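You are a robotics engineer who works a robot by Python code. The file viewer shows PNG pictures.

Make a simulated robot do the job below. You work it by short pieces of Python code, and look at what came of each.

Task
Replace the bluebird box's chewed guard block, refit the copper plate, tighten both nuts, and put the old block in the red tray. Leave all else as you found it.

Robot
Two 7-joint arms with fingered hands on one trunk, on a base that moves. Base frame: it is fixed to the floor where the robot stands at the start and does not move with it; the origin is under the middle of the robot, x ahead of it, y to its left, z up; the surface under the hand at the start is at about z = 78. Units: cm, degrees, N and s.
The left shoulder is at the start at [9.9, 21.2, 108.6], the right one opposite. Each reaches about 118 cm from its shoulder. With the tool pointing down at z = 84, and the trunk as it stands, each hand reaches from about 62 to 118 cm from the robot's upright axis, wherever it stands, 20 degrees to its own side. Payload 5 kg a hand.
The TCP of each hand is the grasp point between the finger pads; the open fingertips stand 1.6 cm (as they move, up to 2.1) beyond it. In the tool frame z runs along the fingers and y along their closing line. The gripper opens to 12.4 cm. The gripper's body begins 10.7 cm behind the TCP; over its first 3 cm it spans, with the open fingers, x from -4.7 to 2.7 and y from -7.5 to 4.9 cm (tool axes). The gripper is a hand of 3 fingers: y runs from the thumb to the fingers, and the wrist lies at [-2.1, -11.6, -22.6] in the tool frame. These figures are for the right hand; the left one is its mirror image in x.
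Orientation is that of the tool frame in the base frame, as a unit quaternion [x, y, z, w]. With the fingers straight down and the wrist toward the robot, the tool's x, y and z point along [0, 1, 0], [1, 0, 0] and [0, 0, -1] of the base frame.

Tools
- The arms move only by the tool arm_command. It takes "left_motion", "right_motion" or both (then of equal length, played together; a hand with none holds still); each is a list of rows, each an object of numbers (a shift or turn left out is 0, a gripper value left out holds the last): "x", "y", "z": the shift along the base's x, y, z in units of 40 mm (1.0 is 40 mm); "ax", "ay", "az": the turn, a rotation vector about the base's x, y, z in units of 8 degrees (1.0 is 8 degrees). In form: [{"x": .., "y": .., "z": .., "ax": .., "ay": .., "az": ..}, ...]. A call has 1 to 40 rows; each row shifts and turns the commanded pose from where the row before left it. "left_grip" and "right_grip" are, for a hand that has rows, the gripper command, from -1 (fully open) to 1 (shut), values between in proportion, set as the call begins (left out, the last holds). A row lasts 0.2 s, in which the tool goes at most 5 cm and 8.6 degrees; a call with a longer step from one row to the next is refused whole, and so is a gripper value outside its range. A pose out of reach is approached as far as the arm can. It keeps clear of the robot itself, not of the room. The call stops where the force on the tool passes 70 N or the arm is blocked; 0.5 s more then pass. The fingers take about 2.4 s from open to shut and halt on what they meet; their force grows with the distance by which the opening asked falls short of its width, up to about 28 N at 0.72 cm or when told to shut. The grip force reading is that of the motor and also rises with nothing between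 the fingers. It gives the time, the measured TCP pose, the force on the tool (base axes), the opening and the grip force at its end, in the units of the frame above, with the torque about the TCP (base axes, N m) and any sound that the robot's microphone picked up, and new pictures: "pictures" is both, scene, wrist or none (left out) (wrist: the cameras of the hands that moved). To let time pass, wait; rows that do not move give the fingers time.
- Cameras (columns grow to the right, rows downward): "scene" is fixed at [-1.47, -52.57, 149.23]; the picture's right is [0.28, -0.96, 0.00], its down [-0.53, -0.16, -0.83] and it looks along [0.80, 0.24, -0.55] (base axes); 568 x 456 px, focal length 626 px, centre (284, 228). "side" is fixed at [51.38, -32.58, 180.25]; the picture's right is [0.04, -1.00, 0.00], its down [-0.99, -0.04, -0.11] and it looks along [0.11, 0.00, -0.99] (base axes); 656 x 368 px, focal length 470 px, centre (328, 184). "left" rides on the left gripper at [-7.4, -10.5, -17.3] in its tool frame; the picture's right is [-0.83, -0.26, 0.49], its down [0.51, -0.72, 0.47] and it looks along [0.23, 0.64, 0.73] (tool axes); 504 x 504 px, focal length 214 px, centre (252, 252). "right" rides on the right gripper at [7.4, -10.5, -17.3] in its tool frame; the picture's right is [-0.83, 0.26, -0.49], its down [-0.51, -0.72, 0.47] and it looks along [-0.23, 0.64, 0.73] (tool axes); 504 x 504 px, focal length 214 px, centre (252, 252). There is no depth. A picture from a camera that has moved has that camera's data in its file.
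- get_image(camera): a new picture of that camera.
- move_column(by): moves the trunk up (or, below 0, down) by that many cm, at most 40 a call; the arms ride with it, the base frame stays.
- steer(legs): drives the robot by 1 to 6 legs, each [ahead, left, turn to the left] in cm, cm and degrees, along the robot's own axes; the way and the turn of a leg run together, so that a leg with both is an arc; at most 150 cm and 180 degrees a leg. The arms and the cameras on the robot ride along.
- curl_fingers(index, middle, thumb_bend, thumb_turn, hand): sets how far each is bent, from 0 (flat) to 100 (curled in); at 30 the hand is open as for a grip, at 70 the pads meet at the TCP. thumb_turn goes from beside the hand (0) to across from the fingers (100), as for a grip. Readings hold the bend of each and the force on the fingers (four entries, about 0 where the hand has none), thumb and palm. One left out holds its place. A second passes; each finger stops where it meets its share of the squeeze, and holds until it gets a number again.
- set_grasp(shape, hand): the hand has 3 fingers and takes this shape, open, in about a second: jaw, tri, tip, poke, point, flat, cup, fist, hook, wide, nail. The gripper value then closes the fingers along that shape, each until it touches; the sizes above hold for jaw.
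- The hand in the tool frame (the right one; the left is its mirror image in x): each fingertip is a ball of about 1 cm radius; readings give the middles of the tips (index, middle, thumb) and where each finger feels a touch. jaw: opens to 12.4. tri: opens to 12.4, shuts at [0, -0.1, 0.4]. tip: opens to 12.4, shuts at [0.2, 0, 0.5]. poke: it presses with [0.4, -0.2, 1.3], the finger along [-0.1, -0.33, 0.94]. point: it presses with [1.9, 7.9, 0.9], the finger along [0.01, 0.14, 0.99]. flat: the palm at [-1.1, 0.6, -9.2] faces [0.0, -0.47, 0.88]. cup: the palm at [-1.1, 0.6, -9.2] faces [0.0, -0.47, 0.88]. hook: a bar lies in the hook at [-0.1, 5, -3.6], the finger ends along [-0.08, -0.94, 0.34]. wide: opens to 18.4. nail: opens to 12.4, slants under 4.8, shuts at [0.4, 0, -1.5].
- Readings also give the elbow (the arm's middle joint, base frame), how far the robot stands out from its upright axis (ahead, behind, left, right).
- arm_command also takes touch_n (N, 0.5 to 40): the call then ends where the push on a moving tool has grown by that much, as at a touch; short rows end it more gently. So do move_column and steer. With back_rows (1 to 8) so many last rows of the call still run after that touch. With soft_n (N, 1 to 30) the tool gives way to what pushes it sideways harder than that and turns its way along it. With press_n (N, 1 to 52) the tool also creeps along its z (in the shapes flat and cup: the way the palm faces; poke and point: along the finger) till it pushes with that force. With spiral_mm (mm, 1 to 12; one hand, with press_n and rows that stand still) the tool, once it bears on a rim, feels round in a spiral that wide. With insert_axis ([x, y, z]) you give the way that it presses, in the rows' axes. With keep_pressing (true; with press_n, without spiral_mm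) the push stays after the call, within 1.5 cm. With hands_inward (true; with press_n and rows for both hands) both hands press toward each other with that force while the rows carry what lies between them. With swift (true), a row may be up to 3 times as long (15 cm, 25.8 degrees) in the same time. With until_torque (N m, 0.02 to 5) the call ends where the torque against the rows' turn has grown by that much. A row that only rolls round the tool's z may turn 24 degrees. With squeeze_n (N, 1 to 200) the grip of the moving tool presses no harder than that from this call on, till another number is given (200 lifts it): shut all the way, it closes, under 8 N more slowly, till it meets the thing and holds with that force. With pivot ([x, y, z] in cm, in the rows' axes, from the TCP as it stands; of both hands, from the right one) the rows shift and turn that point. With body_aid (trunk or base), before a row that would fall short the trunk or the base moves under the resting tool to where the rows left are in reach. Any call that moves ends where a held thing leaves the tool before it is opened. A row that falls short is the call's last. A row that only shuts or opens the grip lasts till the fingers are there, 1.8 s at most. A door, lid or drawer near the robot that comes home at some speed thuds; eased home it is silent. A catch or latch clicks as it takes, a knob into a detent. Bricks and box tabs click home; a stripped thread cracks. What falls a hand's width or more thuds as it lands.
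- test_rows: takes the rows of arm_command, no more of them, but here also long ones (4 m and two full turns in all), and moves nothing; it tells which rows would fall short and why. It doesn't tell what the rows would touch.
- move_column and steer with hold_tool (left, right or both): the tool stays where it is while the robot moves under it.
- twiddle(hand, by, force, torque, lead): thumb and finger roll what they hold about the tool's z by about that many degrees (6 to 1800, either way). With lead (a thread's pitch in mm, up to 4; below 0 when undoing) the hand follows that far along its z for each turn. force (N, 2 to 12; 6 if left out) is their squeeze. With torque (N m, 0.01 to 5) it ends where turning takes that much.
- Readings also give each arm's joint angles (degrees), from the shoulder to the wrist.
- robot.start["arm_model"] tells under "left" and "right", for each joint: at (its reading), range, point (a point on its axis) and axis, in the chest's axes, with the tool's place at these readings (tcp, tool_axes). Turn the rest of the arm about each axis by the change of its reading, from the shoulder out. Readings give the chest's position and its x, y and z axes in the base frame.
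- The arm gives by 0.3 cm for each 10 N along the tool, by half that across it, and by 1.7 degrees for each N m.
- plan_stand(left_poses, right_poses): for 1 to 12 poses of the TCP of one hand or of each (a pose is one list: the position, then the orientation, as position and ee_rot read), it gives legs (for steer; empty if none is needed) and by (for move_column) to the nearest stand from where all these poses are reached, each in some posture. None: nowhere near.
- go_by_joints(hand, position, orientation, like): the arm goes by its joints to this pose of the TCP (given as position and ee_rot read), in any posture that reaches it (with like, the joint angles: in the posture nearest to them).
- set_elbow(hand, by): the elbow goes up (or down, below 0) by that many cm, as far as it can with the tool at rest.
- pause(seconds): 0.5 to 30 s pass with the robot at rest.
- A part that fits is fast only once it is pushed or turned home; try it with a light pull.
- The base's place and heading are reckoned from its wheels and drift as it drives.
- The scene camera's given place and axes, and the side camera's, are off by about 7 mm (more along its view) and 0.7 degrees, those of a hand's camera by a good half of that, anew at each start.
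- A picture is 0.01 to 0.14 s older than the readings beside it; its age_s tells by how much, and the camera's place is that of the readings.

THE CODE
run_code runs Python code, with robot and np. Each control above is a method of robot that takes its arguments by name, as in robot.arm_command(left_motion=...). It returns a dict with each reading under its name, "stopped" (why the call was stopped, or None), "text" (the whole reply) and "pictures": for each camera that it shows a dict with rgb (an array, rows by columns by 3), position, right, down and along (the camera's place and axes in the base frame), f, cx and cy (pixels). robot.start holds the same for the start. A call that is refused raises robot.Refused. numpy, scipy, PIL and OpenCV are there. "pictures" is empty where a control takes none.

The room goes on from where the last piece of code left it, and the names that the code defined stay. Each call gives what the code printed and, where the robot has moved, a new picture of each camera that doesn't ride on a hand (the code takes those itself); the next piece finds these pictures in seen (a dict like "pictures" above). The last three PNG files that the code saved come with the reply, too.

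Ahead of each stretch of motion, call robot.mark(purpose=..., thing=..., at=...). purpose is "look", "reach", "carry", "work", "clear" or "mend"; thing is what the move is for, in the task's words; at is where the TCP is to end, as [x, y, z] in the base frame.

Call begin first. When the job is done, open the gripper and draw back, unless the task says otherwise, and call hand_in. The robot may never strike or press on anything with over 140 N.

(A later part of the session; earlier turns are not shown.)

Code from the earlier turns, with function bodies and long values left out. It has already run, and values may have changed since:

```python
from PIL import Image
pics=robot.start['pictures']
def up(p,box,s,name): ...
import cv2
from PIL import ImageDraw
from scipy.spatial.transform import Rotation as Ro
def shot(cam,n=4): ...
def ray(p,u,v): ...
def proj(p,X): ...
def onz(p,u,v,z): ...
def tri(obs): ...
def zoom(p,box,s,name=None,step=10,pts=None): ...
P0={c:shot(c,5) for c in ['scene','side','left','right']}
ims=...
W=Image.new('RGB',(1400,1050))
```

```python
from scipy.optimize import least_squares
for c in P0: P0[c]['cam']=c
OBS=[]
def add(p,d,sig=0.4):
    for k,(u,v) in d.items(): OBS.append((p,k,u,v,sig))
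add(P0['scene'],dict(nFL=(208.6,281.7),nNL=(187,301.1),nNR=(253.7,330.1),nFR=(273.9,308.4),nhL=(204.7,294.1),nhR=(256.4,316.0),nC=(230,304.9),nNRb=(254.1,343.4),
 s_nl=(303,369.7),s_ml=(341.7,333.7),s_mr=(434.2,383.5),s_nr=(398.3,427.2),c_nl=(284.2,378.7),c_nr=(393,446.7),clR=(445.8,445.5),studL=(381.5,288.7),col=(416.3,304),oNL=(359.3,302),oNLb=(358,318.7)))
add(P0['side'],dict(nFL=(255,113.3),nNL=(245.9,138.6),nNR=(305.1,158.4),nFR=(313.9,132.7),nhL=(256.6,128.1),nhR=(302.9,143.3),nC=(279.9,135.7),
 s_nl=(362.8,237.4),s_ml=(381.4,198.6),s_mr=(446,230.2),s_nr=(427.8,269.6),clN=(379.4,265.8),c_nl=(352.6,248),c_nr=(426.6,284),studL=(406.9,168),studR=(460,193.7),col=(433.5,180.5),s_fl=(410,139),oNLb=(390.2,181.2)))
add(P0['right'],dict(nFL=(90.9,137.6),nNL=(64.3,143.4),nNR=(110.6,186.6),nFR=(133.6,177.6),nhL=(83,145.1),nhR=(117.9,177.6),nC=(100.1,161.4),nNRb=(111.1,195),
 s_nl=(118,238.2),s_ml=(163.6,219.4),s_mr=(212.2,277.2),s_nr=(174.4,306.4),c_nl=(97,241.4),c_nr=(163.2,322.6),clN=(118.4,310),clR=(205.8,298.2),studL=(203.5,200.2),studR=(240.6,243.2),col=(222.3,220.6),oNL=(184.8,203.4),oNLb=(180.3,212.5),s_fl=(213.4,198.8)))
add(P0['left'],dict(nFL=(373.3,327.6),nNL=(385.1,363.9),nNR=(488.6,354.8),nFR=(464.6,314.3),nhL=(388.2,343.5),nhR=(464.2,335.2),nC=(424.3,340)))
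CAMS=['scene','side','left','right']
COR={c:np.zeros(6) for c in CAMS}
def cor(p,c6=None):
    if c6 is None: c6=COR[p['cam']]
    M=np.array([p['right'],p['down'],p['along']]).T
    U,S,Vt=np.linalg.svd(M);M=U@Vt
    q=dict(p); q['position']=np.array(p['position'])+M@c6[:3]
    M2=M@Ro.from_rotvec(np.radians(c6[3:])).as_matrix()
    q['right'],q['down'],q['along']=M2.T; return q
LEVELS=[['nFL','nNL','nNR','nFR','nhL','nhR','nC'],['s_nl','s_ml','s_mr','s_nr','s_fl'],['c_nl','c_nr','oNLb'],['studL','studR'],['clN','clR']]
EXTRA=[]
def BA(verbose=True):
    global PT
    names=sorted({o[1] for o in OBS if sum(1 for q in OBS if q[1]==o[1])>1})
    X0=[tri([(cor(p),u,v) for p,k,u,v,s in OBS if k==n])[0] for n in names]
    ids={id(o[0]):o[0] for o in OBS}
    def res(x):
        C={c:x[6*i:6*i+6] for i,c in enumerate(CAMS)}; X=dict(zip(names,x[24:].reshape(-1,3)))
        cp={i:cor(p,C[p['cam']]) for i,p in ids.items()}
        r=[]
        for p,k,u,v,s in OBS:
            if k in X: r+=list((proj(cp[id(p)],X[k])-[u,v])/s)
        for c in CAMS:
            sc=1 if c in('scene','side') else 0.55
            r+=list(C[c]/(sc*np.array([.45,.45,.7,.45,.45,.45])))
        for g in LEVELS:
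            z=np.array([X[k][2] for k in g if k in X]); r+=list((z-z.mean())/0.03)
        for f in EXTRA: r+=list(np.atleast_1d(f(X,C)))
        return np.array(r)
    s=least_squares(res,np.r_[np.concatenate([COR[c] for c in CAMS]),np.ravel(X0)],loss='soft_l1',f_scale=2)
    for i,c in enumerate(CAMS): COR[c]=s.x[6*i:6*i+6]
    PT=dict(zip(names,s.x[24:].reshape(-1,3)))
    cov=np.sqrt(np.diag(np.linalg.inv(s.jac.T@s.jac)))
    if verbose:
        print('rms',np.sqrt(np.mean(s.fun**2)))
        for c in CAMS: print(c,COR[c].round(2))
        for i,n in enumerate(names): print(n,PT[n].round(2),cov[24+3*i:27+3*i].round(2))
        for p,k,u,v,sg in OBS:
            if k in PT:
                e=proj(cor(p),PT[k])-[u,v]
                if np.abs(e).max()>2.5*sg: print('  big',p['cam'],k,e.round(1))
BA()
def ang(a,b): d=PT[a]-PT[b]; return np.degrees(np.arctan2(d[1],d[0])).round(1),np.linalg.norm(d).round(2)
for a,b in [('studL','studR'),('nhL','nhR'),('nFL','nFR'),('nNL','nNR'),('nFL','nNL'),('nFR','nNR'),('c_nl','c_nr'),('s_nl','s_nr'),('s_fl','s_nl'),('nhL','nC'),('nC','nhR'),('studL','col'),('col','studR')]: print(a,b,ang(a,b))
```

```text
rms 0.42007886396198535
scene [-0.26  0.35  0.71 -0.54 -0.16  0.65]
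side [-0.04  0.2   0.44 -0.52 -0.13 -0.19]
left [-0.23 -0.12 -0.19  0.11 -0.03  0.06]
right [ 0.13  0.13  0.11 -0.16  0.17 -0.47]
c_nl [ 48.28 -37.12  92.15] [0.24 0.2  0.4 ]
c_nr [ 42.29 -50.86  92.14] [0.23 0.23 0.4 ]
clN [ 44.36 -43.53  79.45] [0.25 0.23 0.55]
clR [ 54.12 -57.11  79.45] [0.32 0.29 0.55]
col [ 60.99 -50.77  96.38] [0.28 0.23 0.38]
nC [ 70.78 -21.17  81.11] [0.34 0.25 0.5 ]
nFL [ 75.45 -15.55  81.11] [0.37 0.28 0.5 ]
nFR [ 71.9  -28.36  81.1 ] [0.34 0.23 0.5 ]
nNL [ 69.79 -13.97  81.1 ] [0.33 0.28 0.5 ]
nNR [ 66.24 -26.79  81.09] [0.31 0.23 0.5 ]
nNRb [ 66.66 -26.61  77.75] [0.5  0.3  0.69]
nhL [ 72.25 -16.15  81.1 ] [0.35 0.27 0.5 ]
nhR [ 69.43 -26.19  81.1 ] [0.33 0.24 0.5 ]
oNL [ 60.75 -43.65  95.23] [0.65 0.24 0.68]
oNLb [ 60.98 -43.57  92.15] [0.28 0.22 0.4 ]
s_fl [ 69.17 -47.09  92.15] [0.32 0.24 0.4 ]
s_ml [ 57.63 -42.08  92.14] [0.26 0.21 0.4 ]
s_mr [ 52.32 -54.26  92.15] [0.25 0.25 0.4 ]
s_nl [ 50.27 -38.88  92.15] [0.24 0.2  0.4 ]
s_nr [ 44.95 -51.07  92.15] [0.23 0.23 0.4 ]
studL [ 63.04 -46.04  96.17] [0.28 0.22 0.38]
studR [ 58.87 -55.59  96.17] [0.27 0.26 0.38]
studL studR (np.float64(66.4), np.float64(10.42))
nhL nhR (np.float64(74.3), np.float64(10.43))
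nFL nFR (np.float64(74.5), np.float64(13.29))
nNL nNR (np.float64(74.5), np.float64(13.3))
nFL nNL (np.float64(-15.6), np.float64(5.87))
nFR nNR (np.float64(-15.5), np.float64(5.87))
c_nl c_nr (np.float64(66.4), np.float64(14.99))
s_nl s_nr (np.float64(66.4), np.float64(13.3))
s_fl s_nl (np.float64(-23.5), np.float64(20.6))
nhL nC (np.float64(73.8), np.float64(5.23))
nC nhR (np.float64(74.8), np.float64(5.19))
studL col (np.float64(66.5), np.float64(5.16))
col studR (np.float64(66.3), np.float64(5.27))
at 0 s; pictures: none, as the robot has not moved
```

```python
S,D,Rr=cor(P0['scene']),cor(P0['side']),cor(P0['right'])
print('board TR',tri([(S,425.5,167),(D,437,52),(Rr,263.5,131.5)]))
print('board BL',tri([(S,173,253),(D,208,73),(Rr,75,106)]))
print('board BR',onz(D,380,155,78.1))
print('roof L near',tri([(S,390,256),(D,408,121),(Rr,219.5,179)]))
print('tray', [onz(D,u,v,80.3).round(1) for u,v in [(483,173),(567,206),(443,270),(530,308)]], tri([(D,444,268),(Rr,187,342)]))
print('wingL', tri([(S,372.5,278.5),(D,401,164),(Rr,200,190.8)]),tri([(S,392,287),(D,415.5,171),(Rr,211,202.5)]))
YAW=-23.6
U=np.array([np.cos(np.radians(YAW)),np.sin(np.radians(YAW)),0]);V=np.array([-U[1],U[0],0]);Z=np.array([0,0,1.])
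R0=Ro.from_quat([2**-.5,2**-.5,0,0])
def Ryaw(a): return Ro.from_euler('z',a,degrees=True)*R0
def row(d,r=(0,0,0)): return dict(x=d[0]/4,y=d[1]/4,z=d[2]/4,ax=r[0]/8,ay=r[1]/8,az=r[2]/8)
st=robot.start
for nm in ['studR','studL']:
  for sgn in [1,-1]:
    tgt=PT[nm]+[0,0,0.7]
    rows=[row(tgt-st['right_position'],(0,0,YAW))]+[row((0,0,0),(0,0,15*sgn)) for i in range(14)]
    r=robot.test_rows(right_motion=rows); print(nm,sgn,r['text'])
```

```text
board TR (array([ 81.25638945, -48.81545034, 104.93843489]), [array([-0.6,  0.5]), array([-0.8,  0. ]), array([1.1, 0.1])])
board BL (array([84.82796854, -4.19691016, 78.34065455]), [array([-0.3,  0.1]), array([ 0.5, -0.3]), array([-0.3, -0.2])])
board BR [ 68.18318772 -42.94756501  78.1       ]
roof L near (array([ 71.83445227, -46.03883396,  95.29199932]), [array([ 0.6, -0.5]), array([-0.2,  0. ]), array([-0.3,  0.2])])
tray [array([ 65. , -64.8,  80.3]), array([ 58.8, -82.6,  80.3]), array([ 44.2, -56.7,  80.3]), array([ 37.3, -74.9,  80.3])] (array([ 44.49045814, -57.46582389,  78.53741414]), [array([ 0.4, -0.1]), array([-0.5, -0.1])])
wingL (array([ 63.54917579, -44.7349601 ,  97.17935493]), [array([0.1, 0.1]), array([-0.2,  0.1]), array([ 0.2, -0.1])]) (array([ 62.43679276, -47.40265062,  97.24181588]), [array([-0.2, -0. ]), array([ 0.2, -0.1]), array([-0.1,  0. ])])
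studR 1 every row is in reach
right fingertips at the last pose, as now bent (base frame): [[51.8, -57.4, 96.4], [51.4, -54.9, 96.3], [65.9, -54.9, 96.6]]
studR -1 right hand would fall short: row 12, 13, 14, 15 (row 12: joint 2, 7 at its end (1 is at the shoulder); short by 0.2 cm and 12.0 degrees; another posture of the arm reaches the last pose; with body_aid the robot looks for a place from which the rows are in reach)
right fingertips at the last pose, as now bent (base frame): [[53.8, -50.5, 96.4], [55.8, -48.9, 96.3], [63.0, -61.5, 96.6]]
studL 1 every row is in reach
right fingertips at the last pose, as now bent (base frame): [[56.0, -47.8, 96.4], [55.6, -45.4, 96.3], [70.1, -45.3, 96.6]]
studL -1 right hand would fall short: row 11, 12, 13, 14, 15 (row 11: joint 2, 7 at its end (1 is at the shoulder); short by 0.2 cm and 16.0 degrees; another posture of the arm reaches the last pose; with body_aid the robot looks for a place from which the rows are in reach)
right fingertips at the last pose, as now bent (base frame): [[58.0, -41.0, 96.4], [60.0, -39.4, 96.3], [67.2, -51.9, 96.6]]
at 0 s; pictures: scene, side
```

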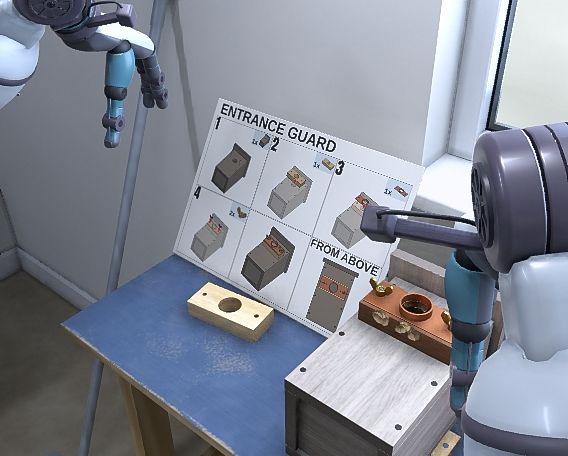

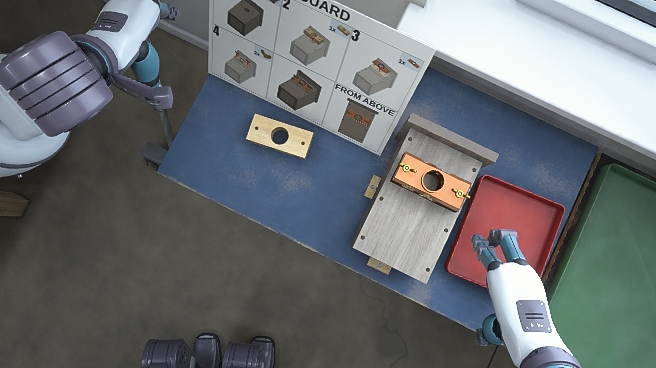

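```python
ST=dict(robot.start)
def show(r,full=False):
    global ST
    ST=r
    R=Ro.from_quat(r['right_ee_rot'])*R0.inv(); e=R.as_euler('zyx',degrees=True)
    print(f"t={r['t']} stop={r['stopped']} pos={r['right_position']} yaw(rel)={e[0]-YAW:.1f} tilt=({e[1]:.1f},{e[2]:.1f}) F={r['right_wrist_force']} T={r['right_torque']} w={r['right_width']} g={r['right_grasp_force']} ff={r['right_finger forces']} tips={r['right_fingertips']}")
    if full: print(r['text'])
    else:
        for l in r['text'].split('\n'):
            if any(k in l.lower() for k in ['sound','heard','microph','touch','mean','click','crack']): print('   ',l)
    return r
def G(w): return float(np.clip(1-2*w/12.4,-1,1))
def pos(): return np.array(ST['right_position'],float)
def rot(): return Ro.from_quat(ST['right_ee_rot'])
def ease(n): 
    t=np.linspace(0,1,n+1); return t if n<3 else 0.35*t+0.65*(0.5-0.5*np.cos(np.pi*t))
def rows_from(Ps,Rs):
    return [row(Ps[i+1]-Ps[i],(Rs[i+1]*Rs[i].inv()).as_rotvec(degrees=True)) for i in range(len(Ps)-1)]
def line(p1,yaw1,n=None,p0=None,r0=None,v=3.0):
    p0=pos() if p0 is None else p0; r0=rot() if r0 is None else r0
    r1=Ryaw(YAW+yaw1) if np.isscalar(yaw1) else yaw1
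    rv=(r1*r0.inv()).as_rotvec(degrees=True); p1=np.array(p1,float)
    if n is None: n=int(max(2,np.ceil(np.linalg.norm(p1-p0)/v),np.ceil(np.linalg.norm(rv)/6)))
    s=ease(n)
    return rows_from([p0+(p1-p0)*a for a in s],[Ro.from_rotvec(rv*a,degrees=True)*r0 for a in s])
def cmd(rows,full=False,**k): return show(robot.arm_command(right_motion=rows,**k),full)
def hshot(n=4):
    p=shot('right',n);p['cam']='right';return p
tgt=PT['studR']+np.array([0,0,5.5])
robot.mark(purpose='reach',thing='right wing nut',at=list(map(float,PT['studR']+[0,0,.8])))
show(robot.set_grasp(shape='tip',hand='right'),True)
cmd(line(tgt,0,n=9),True,right_grip=G(2.8))
H1=hshot()
up(H1,None,2,'a.png')
```

```text
t=0.9 stop=None pos=[44.01, -56.03, 107.67] yaw(rel)=23.5 tilt=(0.0,-0.0) F=[-0.4, -0.4, 0.1] T=[-0.03, 0.0, -0.04] w=11.92 g=0.0 ff=[0.0, 0.0, 0.1, 0.1, 0.0, 0.1] tips=[[0.12, 6.65, 0.47], [-1.36, -0.39, -5.09], [-0.04, -7.25, 0.24]]
t: 0.9
left_position: [76.69, -5.95, 109.5]
left_ee_rot: [0.707, 0.707, 0.0, 0.0]
left_wrist_force: [-0.6, -1.2, 0.2]
left_torque: [0.03, 0.01, -0.01]
left_width: 12.38
left_grasp_force: 0.1
left_shape: jaw
left_bend: [30.0, 30.0, 30.0, 97.0]
left_finger forces: [0.0, 0.0, 0.0, 0.0, 0.1, 0.0]
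left_fingertips: [[-0.92, 7.11, 0.46], [1.64, 7.06, 0.51], [0.02, -7.2, 0.18]]
left_joint angles: [119.2, 14.5, -51.1, 99.6, 47.6, -115.2, 60.1]
left_elbow: [56.54, 30.24, 105.42]
right_position: [44.01, -56.03, 107.67]
right_ee_rot: [0.708, 0.707, 0.0, 0.0]
right_wrist_force: [-0.4, -0.4, 0.1]
right_torque: [-0.03, 0.0, -0.04]
right_width: 11.92
right_grasp_force: 0.0
right_shape: tip
right_bend: [32.0, 90.0, 30.0, 97.0]
right_finger forces: [0.0, 0.0, 0.1, 0.1, 0.0, 0.1]
right_fingertips: [[0.12, 6.65, 0.47], [-1.36, -0.39, -5.09], [-0.04, -7.25, 0.24]]
right_joint angles: [20.1, 68.9, 67.9, 125.8, 87.2, -107.7, 16.8]
right_elbow: [7.42, -67.09, 94.75]
trunk travel left (down, up): [-27.5, 28.8]
robot x, y, heading: [-0.23, -0.21, -0.2]
stands out: [86.2, 29.7, 38.9, 74.8]
chest position: [8.35, 0.15, 109.8]
chest axes: [[0.8074, 0.0, -0.59], [0.0, 1.0, 0.0], [0.59, 0.0, 0.8074]]
t=3.2 stop=None pos=[58.79, -55.68, 101.63] yaw(rel)=0.2 tilt=(0.3,0.1) F=[-0.1, 0.1, -0.2] T=[-0.03, 0.0, -0.03] w=2.67 g=0.0 ff=[0.0, 0.0, 0.0, 0.0, 0.1, 0.0] tips=[[0.23, 2.04, 0.47], [-1.33, -0.38, -5.7], [0.03, -2.27, 0.31]]
t: 3.2
left_position: [76.71, -5.94, 109.48]
left_ee_rot: [0.707, 0.707, 0.0, 0.0]
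left_wrist_force: [-1.1, 0.5, -0.7]
left_torque: [0.03, 0.03, 0.01]
left_width: 12.38
left_grasp_force: 0.1
left_shape: jaw
left_bend: [30.0, 30.0, 30.0, 97.0]
left_finger forces: [0.0, 0.0, 0.0, 0.0, 0.0, 0.0]
left_fingertips: [[-0.92, 7.11, 0.46], [1.64, 7.06, 0.51], [0.02, -7.2, 0.18]]
left_joint angles: [119.2, 14.5, -51.1, 99.6, 47.6, -115.2, 60.1]
left_elbow: [56.54, 30.24, 105.42]
right_position: [58.79, -55.68, 101.63]
right_ee_rot: [0.836, 0.549, -0.002, -0.002]
right_wrist_force: [-0.1, 0.1, -0.2]
right_torque: [-0.03, 0.0, -0.03]
right_width: 2.67
right_grasp_force: 0.0
right_shape: tip
right_bend: [63.0, 93.0, 61.0, 100.0]
right_finger forces: [0.0, 0.0, 0.0, 0.0, 0.1, 0.0]
right_fingertips: [[0.23, 2.04, 0.47], [-1.33, -0.38, -5.7], [0.03, -2.27, 0.31]]
right_joint angles: [13.9, 83.0, 48.2, 121.1, 69.9, -90.7, 45.4]
right_elbow: [11.07, -68.81, 104.51]
right joints allow a turn about the tool's z of: [150.0, -210.0]
trunk travel left (down, up): [-27.5, 28.8]
robot x, y, heading: [-0.23, -0.21, -0.2]
stands out: [86.2, 29.7, 38.9, 77.1]
chest position: [8.37, 0.16, 109.8]
chest axes: [[0.8073, -0.0001, -0.5901], [0.0, 1.0, -0.0001], [0.5901, 0.0001, 0.8073]]
at 3 s; pictures: scene, side, a.png
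```

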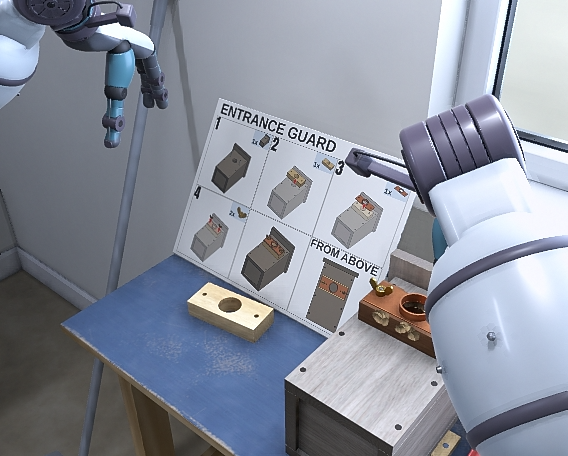

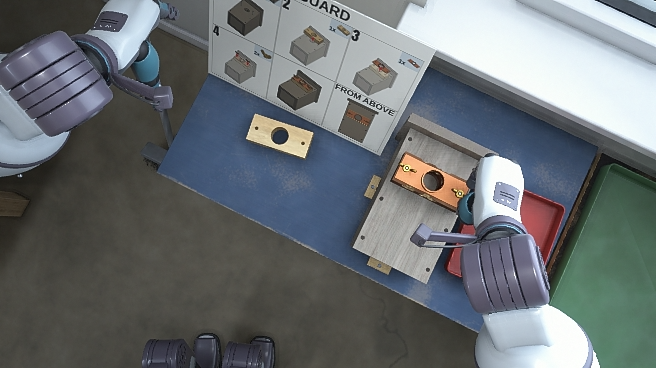

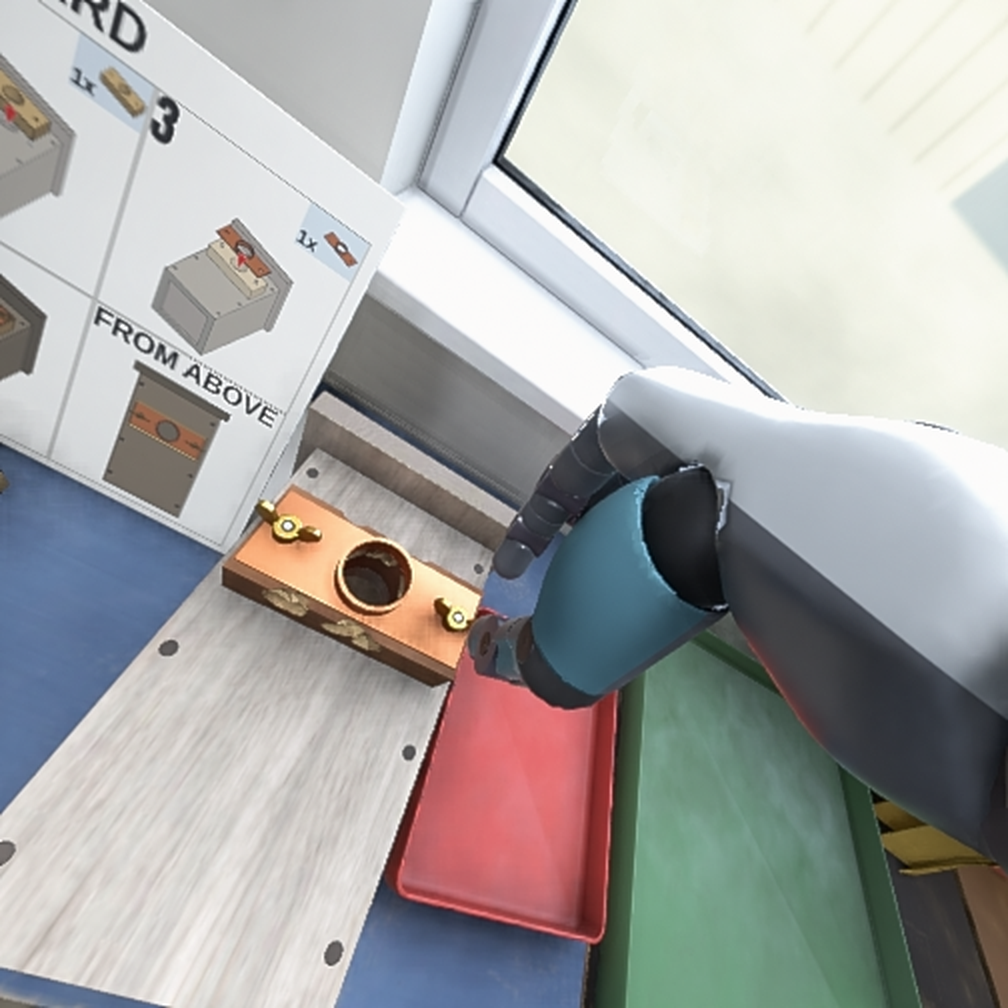

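```python
H1['st']=ST
def tool2base(v,st=None):
    st=st or ST
    return np.array(st['right_position'])+Ro.from_quat(st['right_ee_rot']).apply(v)
zoom(cor(H1),(105,225,275,355),8,'a.png',pts=[PT[k] for k in ['studL','studR','col','oNL','oNLb','s_fl']]+[tool2base(t) for t in ST['right_fingertips']])
zoom(cor(H1),(0,300,220,504),6,'b.png',pts=[PT[k] for k in ['s_nl','s_ml','s_mr','s_nr','c_nr']])
```

```text
at 3 s; pictures: a.png, b.png
```

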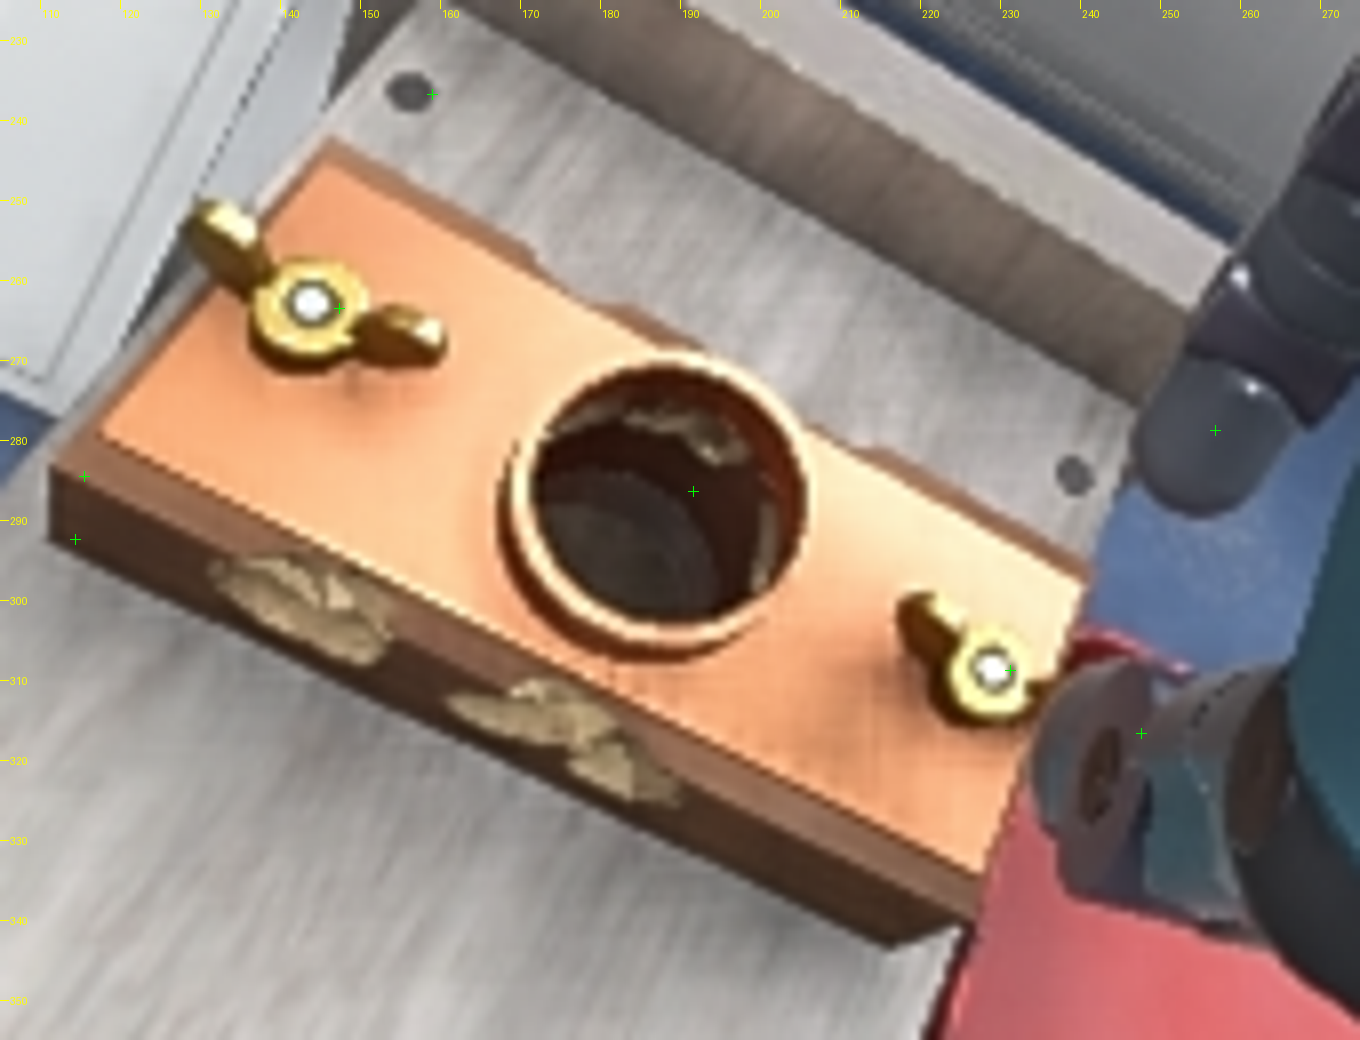

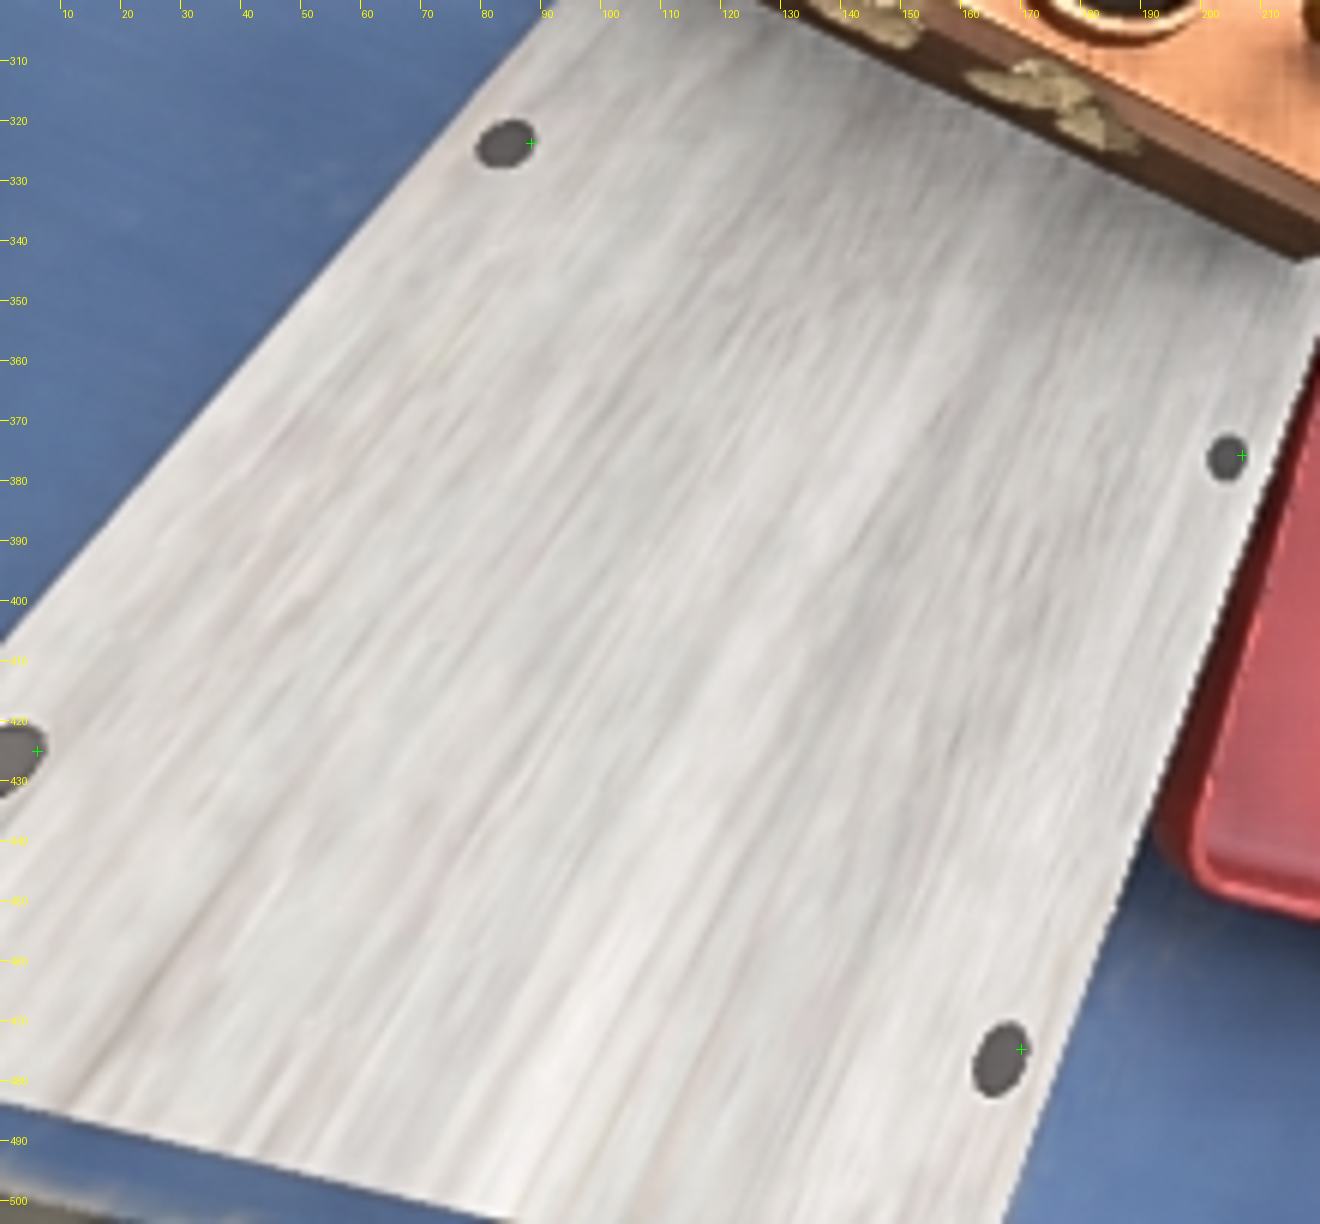

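```python
def z2(box,s,d): return {k:(box[0]+x/s,box[1]+y/s) for k,(x,y) in d.items()}
add(H1,z2((105,225),8,dict(studL=(311,303),studR=(992,668),col=(660,499),s_fl=(409,92),s_fr=(1074,476),oNL=(49,462),oNLb=(48,540))),0.3)
add(H1,z2((0,300),6,dict(s_ml=(505,144),s_mr=(1227,458),s_nr=(1001,1059))),0.3)
add(P0['side'],dict(s_fr=(474.2,169.8)))
LEVELS[1].append('s_fr')
BA()
for a,b in [('studL','studR'),('nhL','nhR'),('s_nl','s_nr'),('s_fl','s_nl')]: print(a,b,ang(a,b))
```

```text
rms 0.5317145100015228
scene [ 0.    0.36  1.3  -0.43 -0.43  0.48]
side [-0.12 -0.07  0.74 -0.43 -0.2  -0.49]
left [-0.4  -0.17  0.08  0.1  -0.2  -0.02]
right [ 0.16 -0.21  0.57  0.02 -0.04 -0.61]
c_nl [ 48.74 -36.96  92.03] [0.15 0.18 0.28]
c_nr [ 42.82 -50.71  92.03] [0.13 0.15 0.28]
clN [ 44.86 -43.36  79.39] [0.16 0.18 0.39]
clR [ 54.67 -56.87  79.39] [0.21 0.15 0.39]
col [ 61.4  -50.46  96.29] [0.13 0.14 0.29]
nC [ 71.13 -20.91  81.07] [0.22 0.25 0.33]
nFL [ 75.77 -15.28  81.07] [0.25 0.28 0.33]
nFR [ 72.26 -28.09  81.07] [0.22 0.23 0.33]
nNL [ 70.11 -13.72  81.06] [0.23 0.28 0.33]
nNR [ 66.61 -26.54  81.05] [0.21 0.23 0.33]
nNRb [ 67.02 -26.37  77.73] [0.44 0.31 0.56]
nhL [ 72.57 -15.89  81.06] [0.24 0.28 0.33]
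nhR [ 69.79 -25.93  81.06] [0.21 0.24 0.33]
oNL [ 61.49 -43.34  94.87] [0.15 0.16 0.29]
oNLb [ 61.45 -43.35  92.03] [0.14 0.16 0.28]
s_fl [ 69.64 -46.78  92.02] [0.14 0.16 0.28]
s_fr [ 64.37 -59.    92.02] [0.11 0.13 0.28]
s_ml [ 58.11 -41.85  92.02] [0.14 0.17 0.27]
s_mr [ 52.87 -54.06  92.02] [0.11 0.13 0.27]
s_nl [ 50.75 -38.7   92.02] [0.15 0.18 0.27]
s_nr [ 45.49 -50.92  92.02] [0.13 0.14 0.27]
studL [ 63.56 -45.78  96.04] [0.14 0.15 0.28]
studR [ 59.45 -55.37  96.04] [0.11 0.13 0.28]
studL studR (np.float64(66.8), np.float64(10.43))
nhL nhR (np.float64(74.5), np.float64(10.42))
s_nl s_nr (np.float64(66.7), np.float64(13.3))
s_fl s_nl (np.float64(-23.1), np.float64(20.55))
at 3 s; pictures: none, as the robot has not moved
```

```python
def circle3(c,r,nrm,n=24):
    nrm=np.array(nrm,float);nrm/=np.linalg.norm(nrm);a=np.cross(nrm,[1,0.01,0]);a/=np.linalg.norm(a);b=np.cross(nrm,a)
    return [c+r*(np.cos(t)*a+np.sin(t)*b) for t in np.linspace(0,2*np.pi,n,endpoint=False)]
def tipsvis(p,st,r=0.9):
    out=[]
    for t in st['right_fingertips']:
        c=tool2base(t,st); out+=[c]+circle3(c,r,c-p['position'],12)
    return out
def bright(p,g=0.6):
    q=dict(p);q['rgb']=(255*(p['rgb']/255.)**g).astype(np.uint8);return q
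ims=[zoom(bright(cor(H1)),(220,250,290,345),9,pts=tipsvis(cor(H1),H1['st'])),zoom(bright(H1),(220,250,290,345),9,pts=tipsvis(H1,H1['st']))]
W=Image.new('RGB',(1260,855));W.paste(ims[0],(0,0));W.paste(ims[1],(630,0));W.save('a.png')
p=P0['right']
ims=[zoom(bright(cor(p)),(240,215,310,275),9,pts=tipsvis(cor(p),robot.start)),zoom(bright(cor(p)),(200,335,270,410),9,pts=tipsvis(cor(p),robot.start))]
W=Image.new('RGB',(1260,680));W.paste(ims[0],(0,0));W.paste(ims[1],(630,0));W.save('b.png')
print({k:v for k,v in H1.items() if k not in('rgb','st')})
print(rot().inv().apply(H1['position']-pos()))
```

```text
{'position': array([ 52.26, -44.57, 118.81]), 'right': array([-0.0843, -0.8665,  0.492 ]), 'down': array([-0.8659, -0.1808, -0.4665]), 'along': array([ 0.4931, -0.4654, -0.735 ]), 'f': 214.3, 'cx': 252.0, 'cy': 252.0, 'age_s': 0.021, 'cam': 'right'}
[  7.58059189 -10.50216109 -17.13080964]
at 3 s; pictures: a.png, b.png
```

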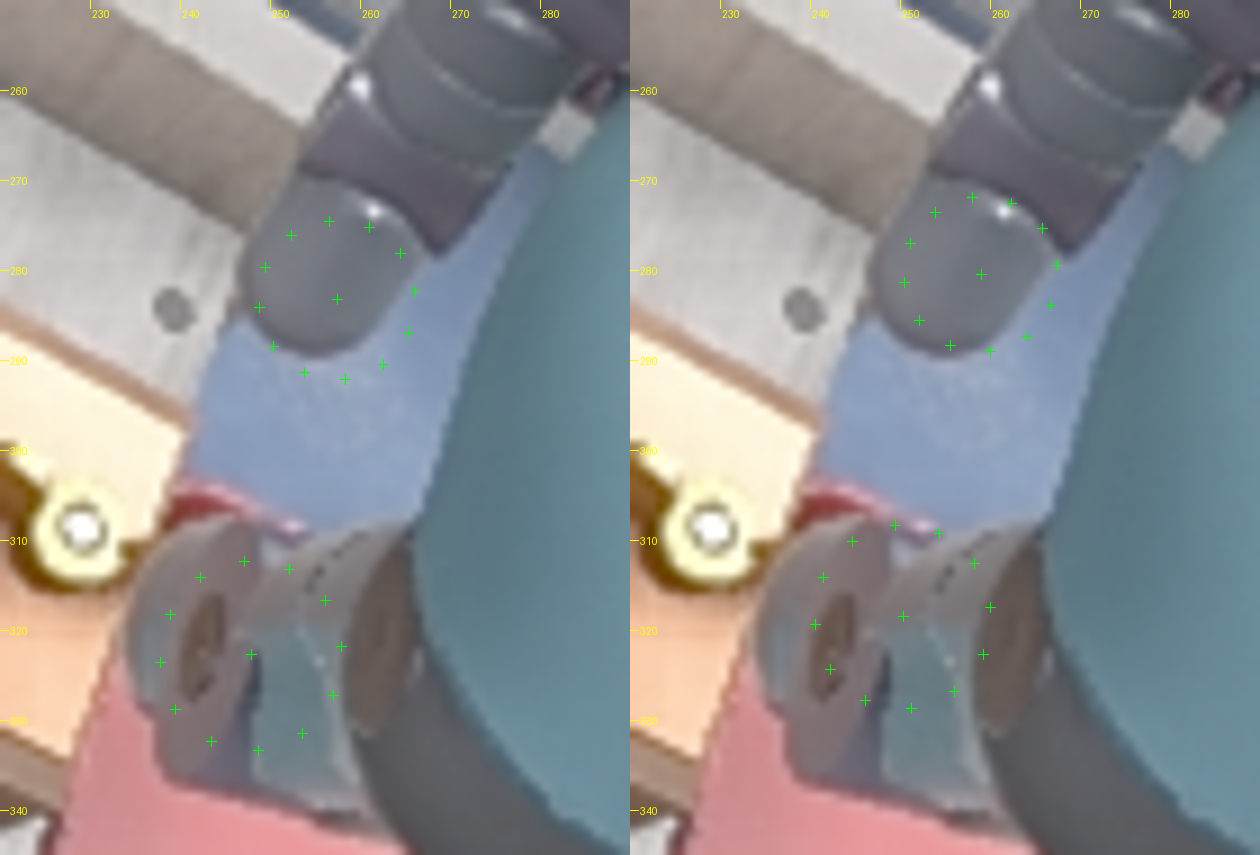

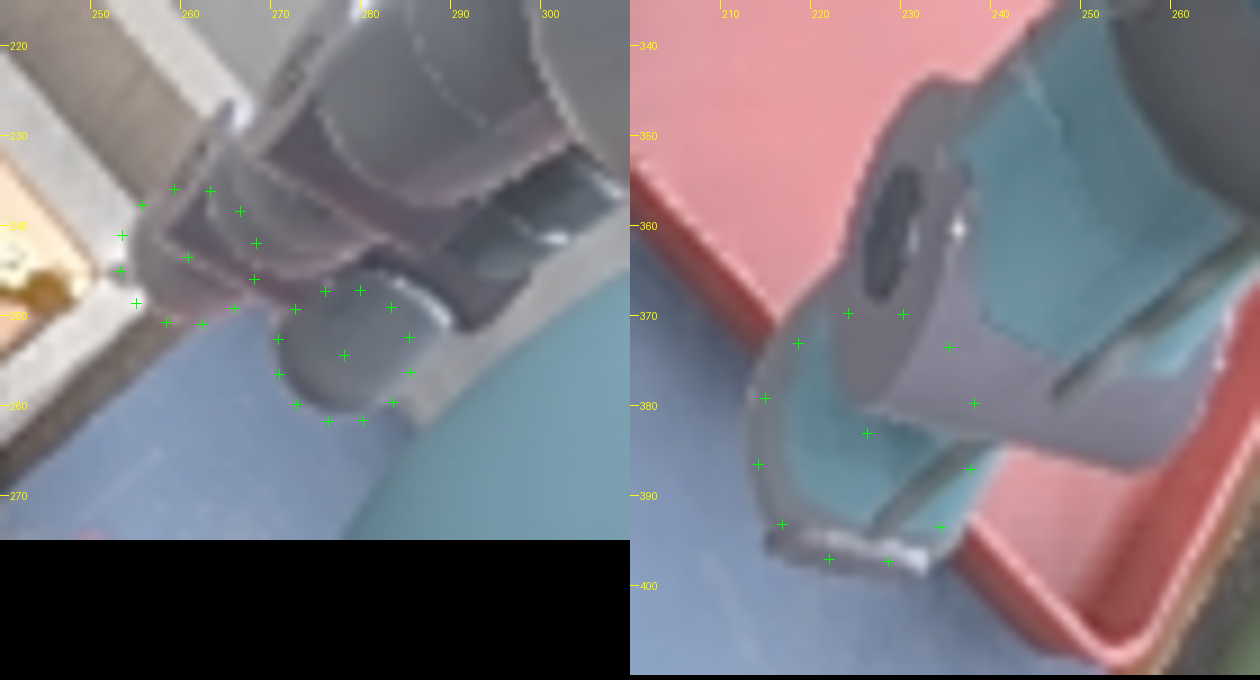

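```python
g=robot.get_image(camera='right');print(g['text'],g['taken'] if not isinstance(g['taken'],dict) else g['taken'].keys())
def camM(p):
    M=np.array([p['right'],p['down'],p['along']]).T
    U_,S_,Vt=np.linalg.svd(M);return Ro.from_matrix(U_@Vt)
p=P0['right']; Rs=Ro.from_quat(robot.start['right_ee_rot'])
TC_p=Rs.inv().apply(p['position']-np.array(robot.start['right_position'])); TC_R=Rs.inv()*camM(p)
print(TC_p,TC_R.as_matrix().round(3))
def toolpose(p):
    R=camM(p)*TC_R.inv(); return p['position']-R.apply(TC_p),R
def yawof(R): 
    e=(R*R0.inv()).as_euler('zyx',degrees=True); return np.array([e[0]-YAW,e[1],e[2]]).round(2)
pp,RR=toolpose(H1);print(pp,yawof(RR),tgt)
pp,RR=toolpose(g['pictures']['right']);print(pp,yawof(RR))
```

```text
taken 
[  7.27516587 -10.5002934  -17.19      ] [[-0.83  -0.507 -0.232]
 [ 0.262 -0.722  0.641]
 [-0.492  0.472  0.732]]
[ 58.93316201 -55.38703549 101.57222311] [0.36 0.35 0.04] [ 58.87471847 -55.58690446 101.66949349]
[ 58.93316201 -55.38703549 101.57222311] [0.36 0.35 0.04]
at 3 s; pictures: none, as the robot has not moved
```

```python
l=robot.get_image(camera='left')['pictures']['left']
print({k:v for k,v in l.items() if k!='rgb'});print({k:v for k,v in P0['left'].items() if k!='rgb'})
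print(camM(l).as_matrix()-camM(P0['left']).as_matrix())
a=cv2.cvtColor(l['rgb'],cv2.COLOR_RGB2GRAY).astype(np.float32)[280:400,340:500];b=cv2.cvtColor(P0['left']['rgb'],cv2.COLOR_RGB2GRAY).astype(np.float32)[280:400,340:500]
print(cv2.phaseCorrelate(a,b))
def fk(st,hand='right'):
    m=robot.start['arm_model'][hand]; q=np.array(st[hand+'_joint angles'])-m['at']
    T=np.eye(4)
    for i in range(7):
        R=Ro.from_rotvec(np.radians(q[i])*np.array(m['axis'][i])).as_matrix();p=np.array(m['point'][i])
        A=np.eye(4);A[:3,:3]=R;A[:3,3]=p-R@p;T=T@A
    C=np.array(st['chest axes']).T
    return np.array(st['chest position'])+C@(T[:3,:3]@m['tcp']+T[:3,3]), Ro.from_matrix(C@T[:3,:3]@np.array(m['tool_axes']).T)
for s in [robot.start,ST]:
    a,b=fk(s);print(a,yawof(b),s['right_position'])
print((rot().inv()*camM(H1)).as_matrix().round(3))
```

```text
{'position': array([ 66.  , -13.36, 126.86]), 'right': array([-0.2623, -0.8298, -0.4927]), 'down': array([-0.7209,  0.5079, -0.4716]), 'along': array([ 0.6415,  0.2314, -0.7314]), 'f': 214.3, 'cx': 252.0, 'cy': 252.0, 'age_s': 0.023}
{'position': array([ 65.99, -13.36, 126.87]), 'right': array([-0.2623, -0.8299, -0.4926]), 'down': array([-0.7209,  0.5079, -0.4717]), 'along': array([ 0.6415,  0.2313, -0.7314]), 'f': 214.3, 'cx': 252.0, 'cy': 252.0, 'age_s': 0.019, 'cam': 'left'}
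[[ 4.44087506e-06 -2.04416554e-05 -2.11542659e-05]
 [ 5.81140106e-05  4.67343298e-05  1.05834282e-04]
 [-1.00259626e-04  8.15688575e-05  1.49265181e-05]]
((-0.24099790559229461, -0.03227879715494453), 1.0131836881240208)
[ 43.98788363 -55.95845592 107.60377863] [2.364e+01 2.000e-02 4.000e-02] [44.01, -56.03, 107.66]
[ 58.85163902 -55.43668019 101.53212192] [0.32 0.32 0.05] [58.79, -55.68, 101.63]
[[-0.829 -0.509 -0.23 ]
 [ 0.264 -0.72   0.642]
 [-0.493  0.471  0.732]]
at 3 s; pictures: none, as the robot has not moved
```

```python
TC_p=np.array([7.38,-10.5,-17.27])
def tipsvis(p,st,r=0.9):
    pp,RR=toolpose(p);out=[]
    for t in st['right_fingertips']:
        c=pp+RR.apply(t); out+=[c]+circle3(c,r,c-p['position'],12)
    return out
ims=[zoom(bright(cor(H1)),(220,250,290,345),9,pts=tipsvis(H1,H1['st'])),zoom(bright(H1),(220,250,290,345),9,pts=tipsvis(H1,H1['st']))]
W=Image.new('RGB',(1260,855));W.paste(ims[0],(0,0));W.paste(ims[1],(630,0));W.save('a.png')
p=P0['right']
ims=[zoom(bright(cor(p)),(240,215,310,275),9,pts=tipsvis(p,robot.start)),zoom(bright(cor(p)),(200,335,270,410),9,pts=tipsvis(p,robot.start))]
W=Image.new('RGB',(1260,680));W.paste(ims[0],(0,0));W.paste(ims[1],(630,0));W.save('b.png')
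```

```text
at 3 s; pictures: a.png, b.png
```

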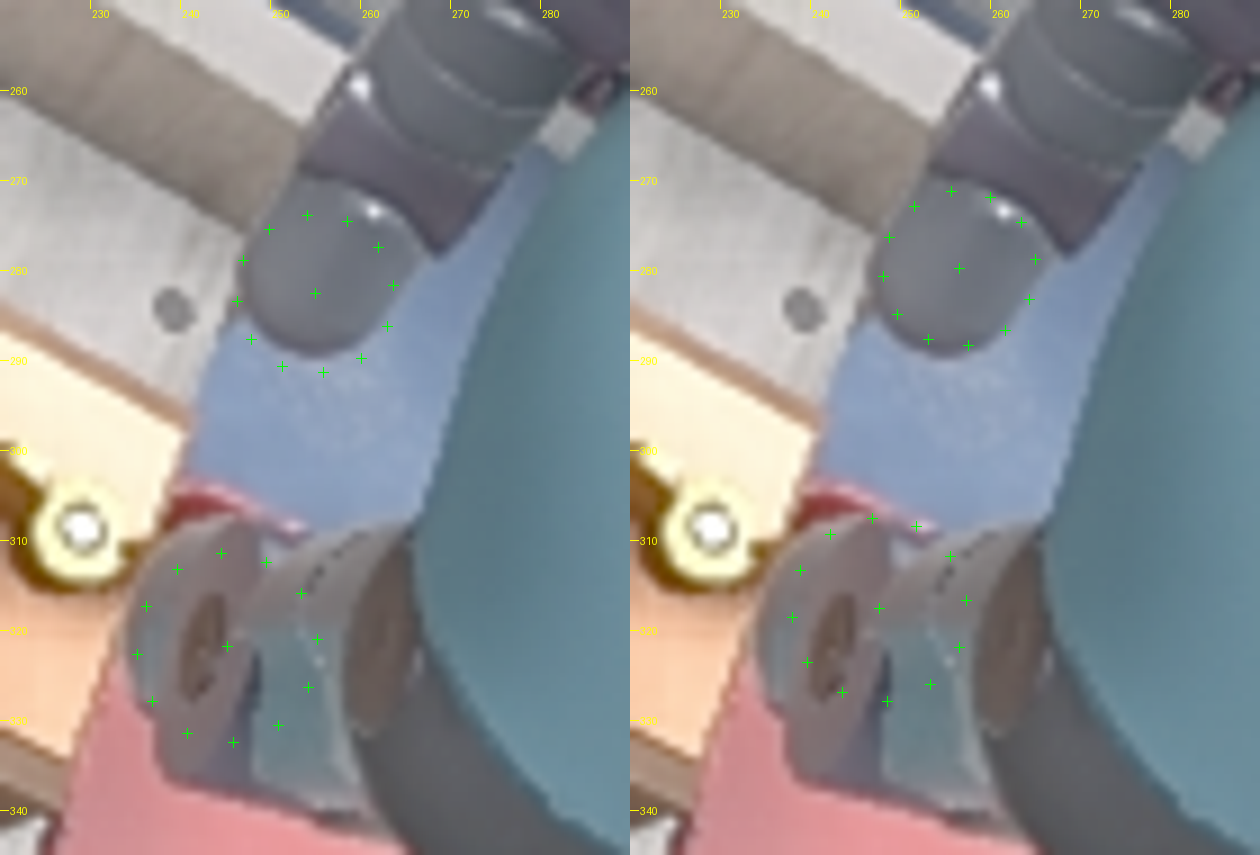

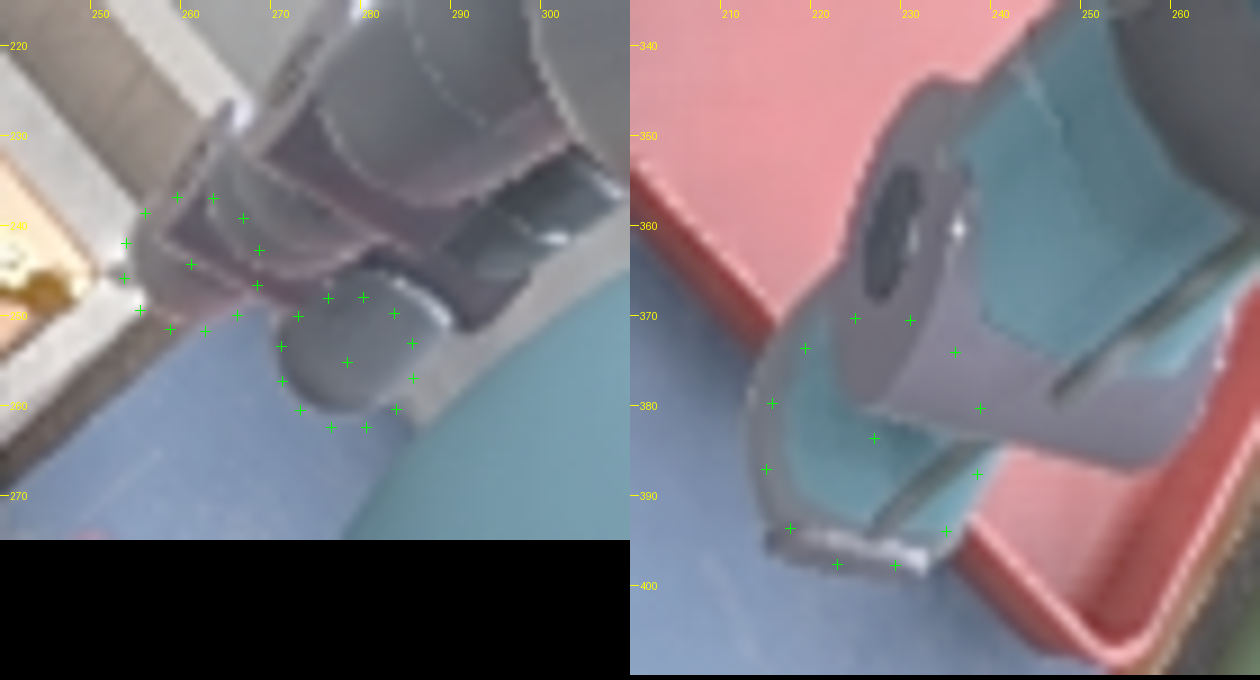

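```python
add(H1,dict(pNL=(117.1,279),pFR=(240.9,298),pFL=(144.8,245)),0.5)
add(P0['side'],dict(pNL=(394.3,177.3),pFR=(470.3,185),pFL=(406.2,153.7),pNR=(458.8,208.5)),0.5)
add(P0['right'],dict(pNL=(187.3,203),pNR=(234.7,257.3)),0.5)
add(P0['scene'],dict(pNL=(363,299.7)),0.5)
LEVELS.append(['pNL','pFR','pFL','pNR'])
TIPOBS=[(H1,H1['st']['right_fingertips'][0],(254.8,281.4)),(P0['right'],robot.start['right_fingertips'][1],(278.4,253.2))]
def tipres(X,C):
    r=[]
    for p,t,uv in TIPOBS:
        pp,RR=toolpose(p); r+=list((proj(cor(p,C['right']),pp+RR.apply(t))-uv)/0.8)
    return r
EXTRA[:]=[tipres]
BA(False)
for k in ['studR','studL','col','pNL','pFR','pFL','pNR','s_ml','oNL']: print(k,PT[k].round(2))
print(COR['right'].round(2))
def now():
    p=robot.get_image(camera='right')['pictures']['right']; return toolpose(p)
PC=np.array([0.14,-0.1,0])   # pinch centre in the tool frame
def tcp_for(c,yaw,z):
    t=np.array(c,float)-Ryaw(YAW+yaw).apply(PC); t[2]=z; return t
YAW=-23.3
U=np.array([np.cos(np.radians(YAW)),np.sin(np.radians(YAW)),0]);V=np.array([-U[1],U[0],0])
p0,r0=now()
t1=tcp_for(PT['studR'],0,98.3)
cmd(line(t1,0,n=4,p0=p0,r0=r0))
H2=hshot();H2['st']=ST
pp,RR=toolpose(H2);print(t1,pp,yawof(RR))
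zoom(cor(H2),(105,210,285,350),7,'a.png',pts=[PT[k] for k in ['studL','studR','col','oNL','oNLb','s_fl','s_fr','pNL','pFL']])
```

```text
studR [ 59.38 -55.45  95.92]
studL [ 63.49 -45.88  95.92]
col [ 61.32 -50.55  96.16]
pNL [ 61.79 -43.84  94.91]
pFR [ 61.13 -57.58  94.91]
pFL [ 66.2  -45.69  94.91]
pNR [ 56.73 -55.64  94.91]
s_ml [ 58.04 -41.95  91.91]
oNL [ 61.41 -43.44  94.76]
[ 0.21 -0.06  0.7   0.02 -0.13 -0.6 ]
t=4.4 stop=None pos=[59.34, -55.84, 98.41] yaw(rel)=-0.4 tilt=(-0.2,-0.0) F=[-0.3, -0.7, -0.8] T=[-0.01, -0.02, 0.0] w=2.49 g=0.0 ff=[0.0, 0.0, 0.0, 0.0, 0.1, 0.0] tips=[[0.22, 2.22, 0.5], [-1.33, -0.38, -5.7], [-0.01, -2.49, 0.37]]
[ 59.41281794 -55.62203974  98.3       ] [ 59.48563767 -55.73912091  98.33948048] [-0.31 -0.26  0.06]
at 4 s; pictures: scene, side, a.png
```

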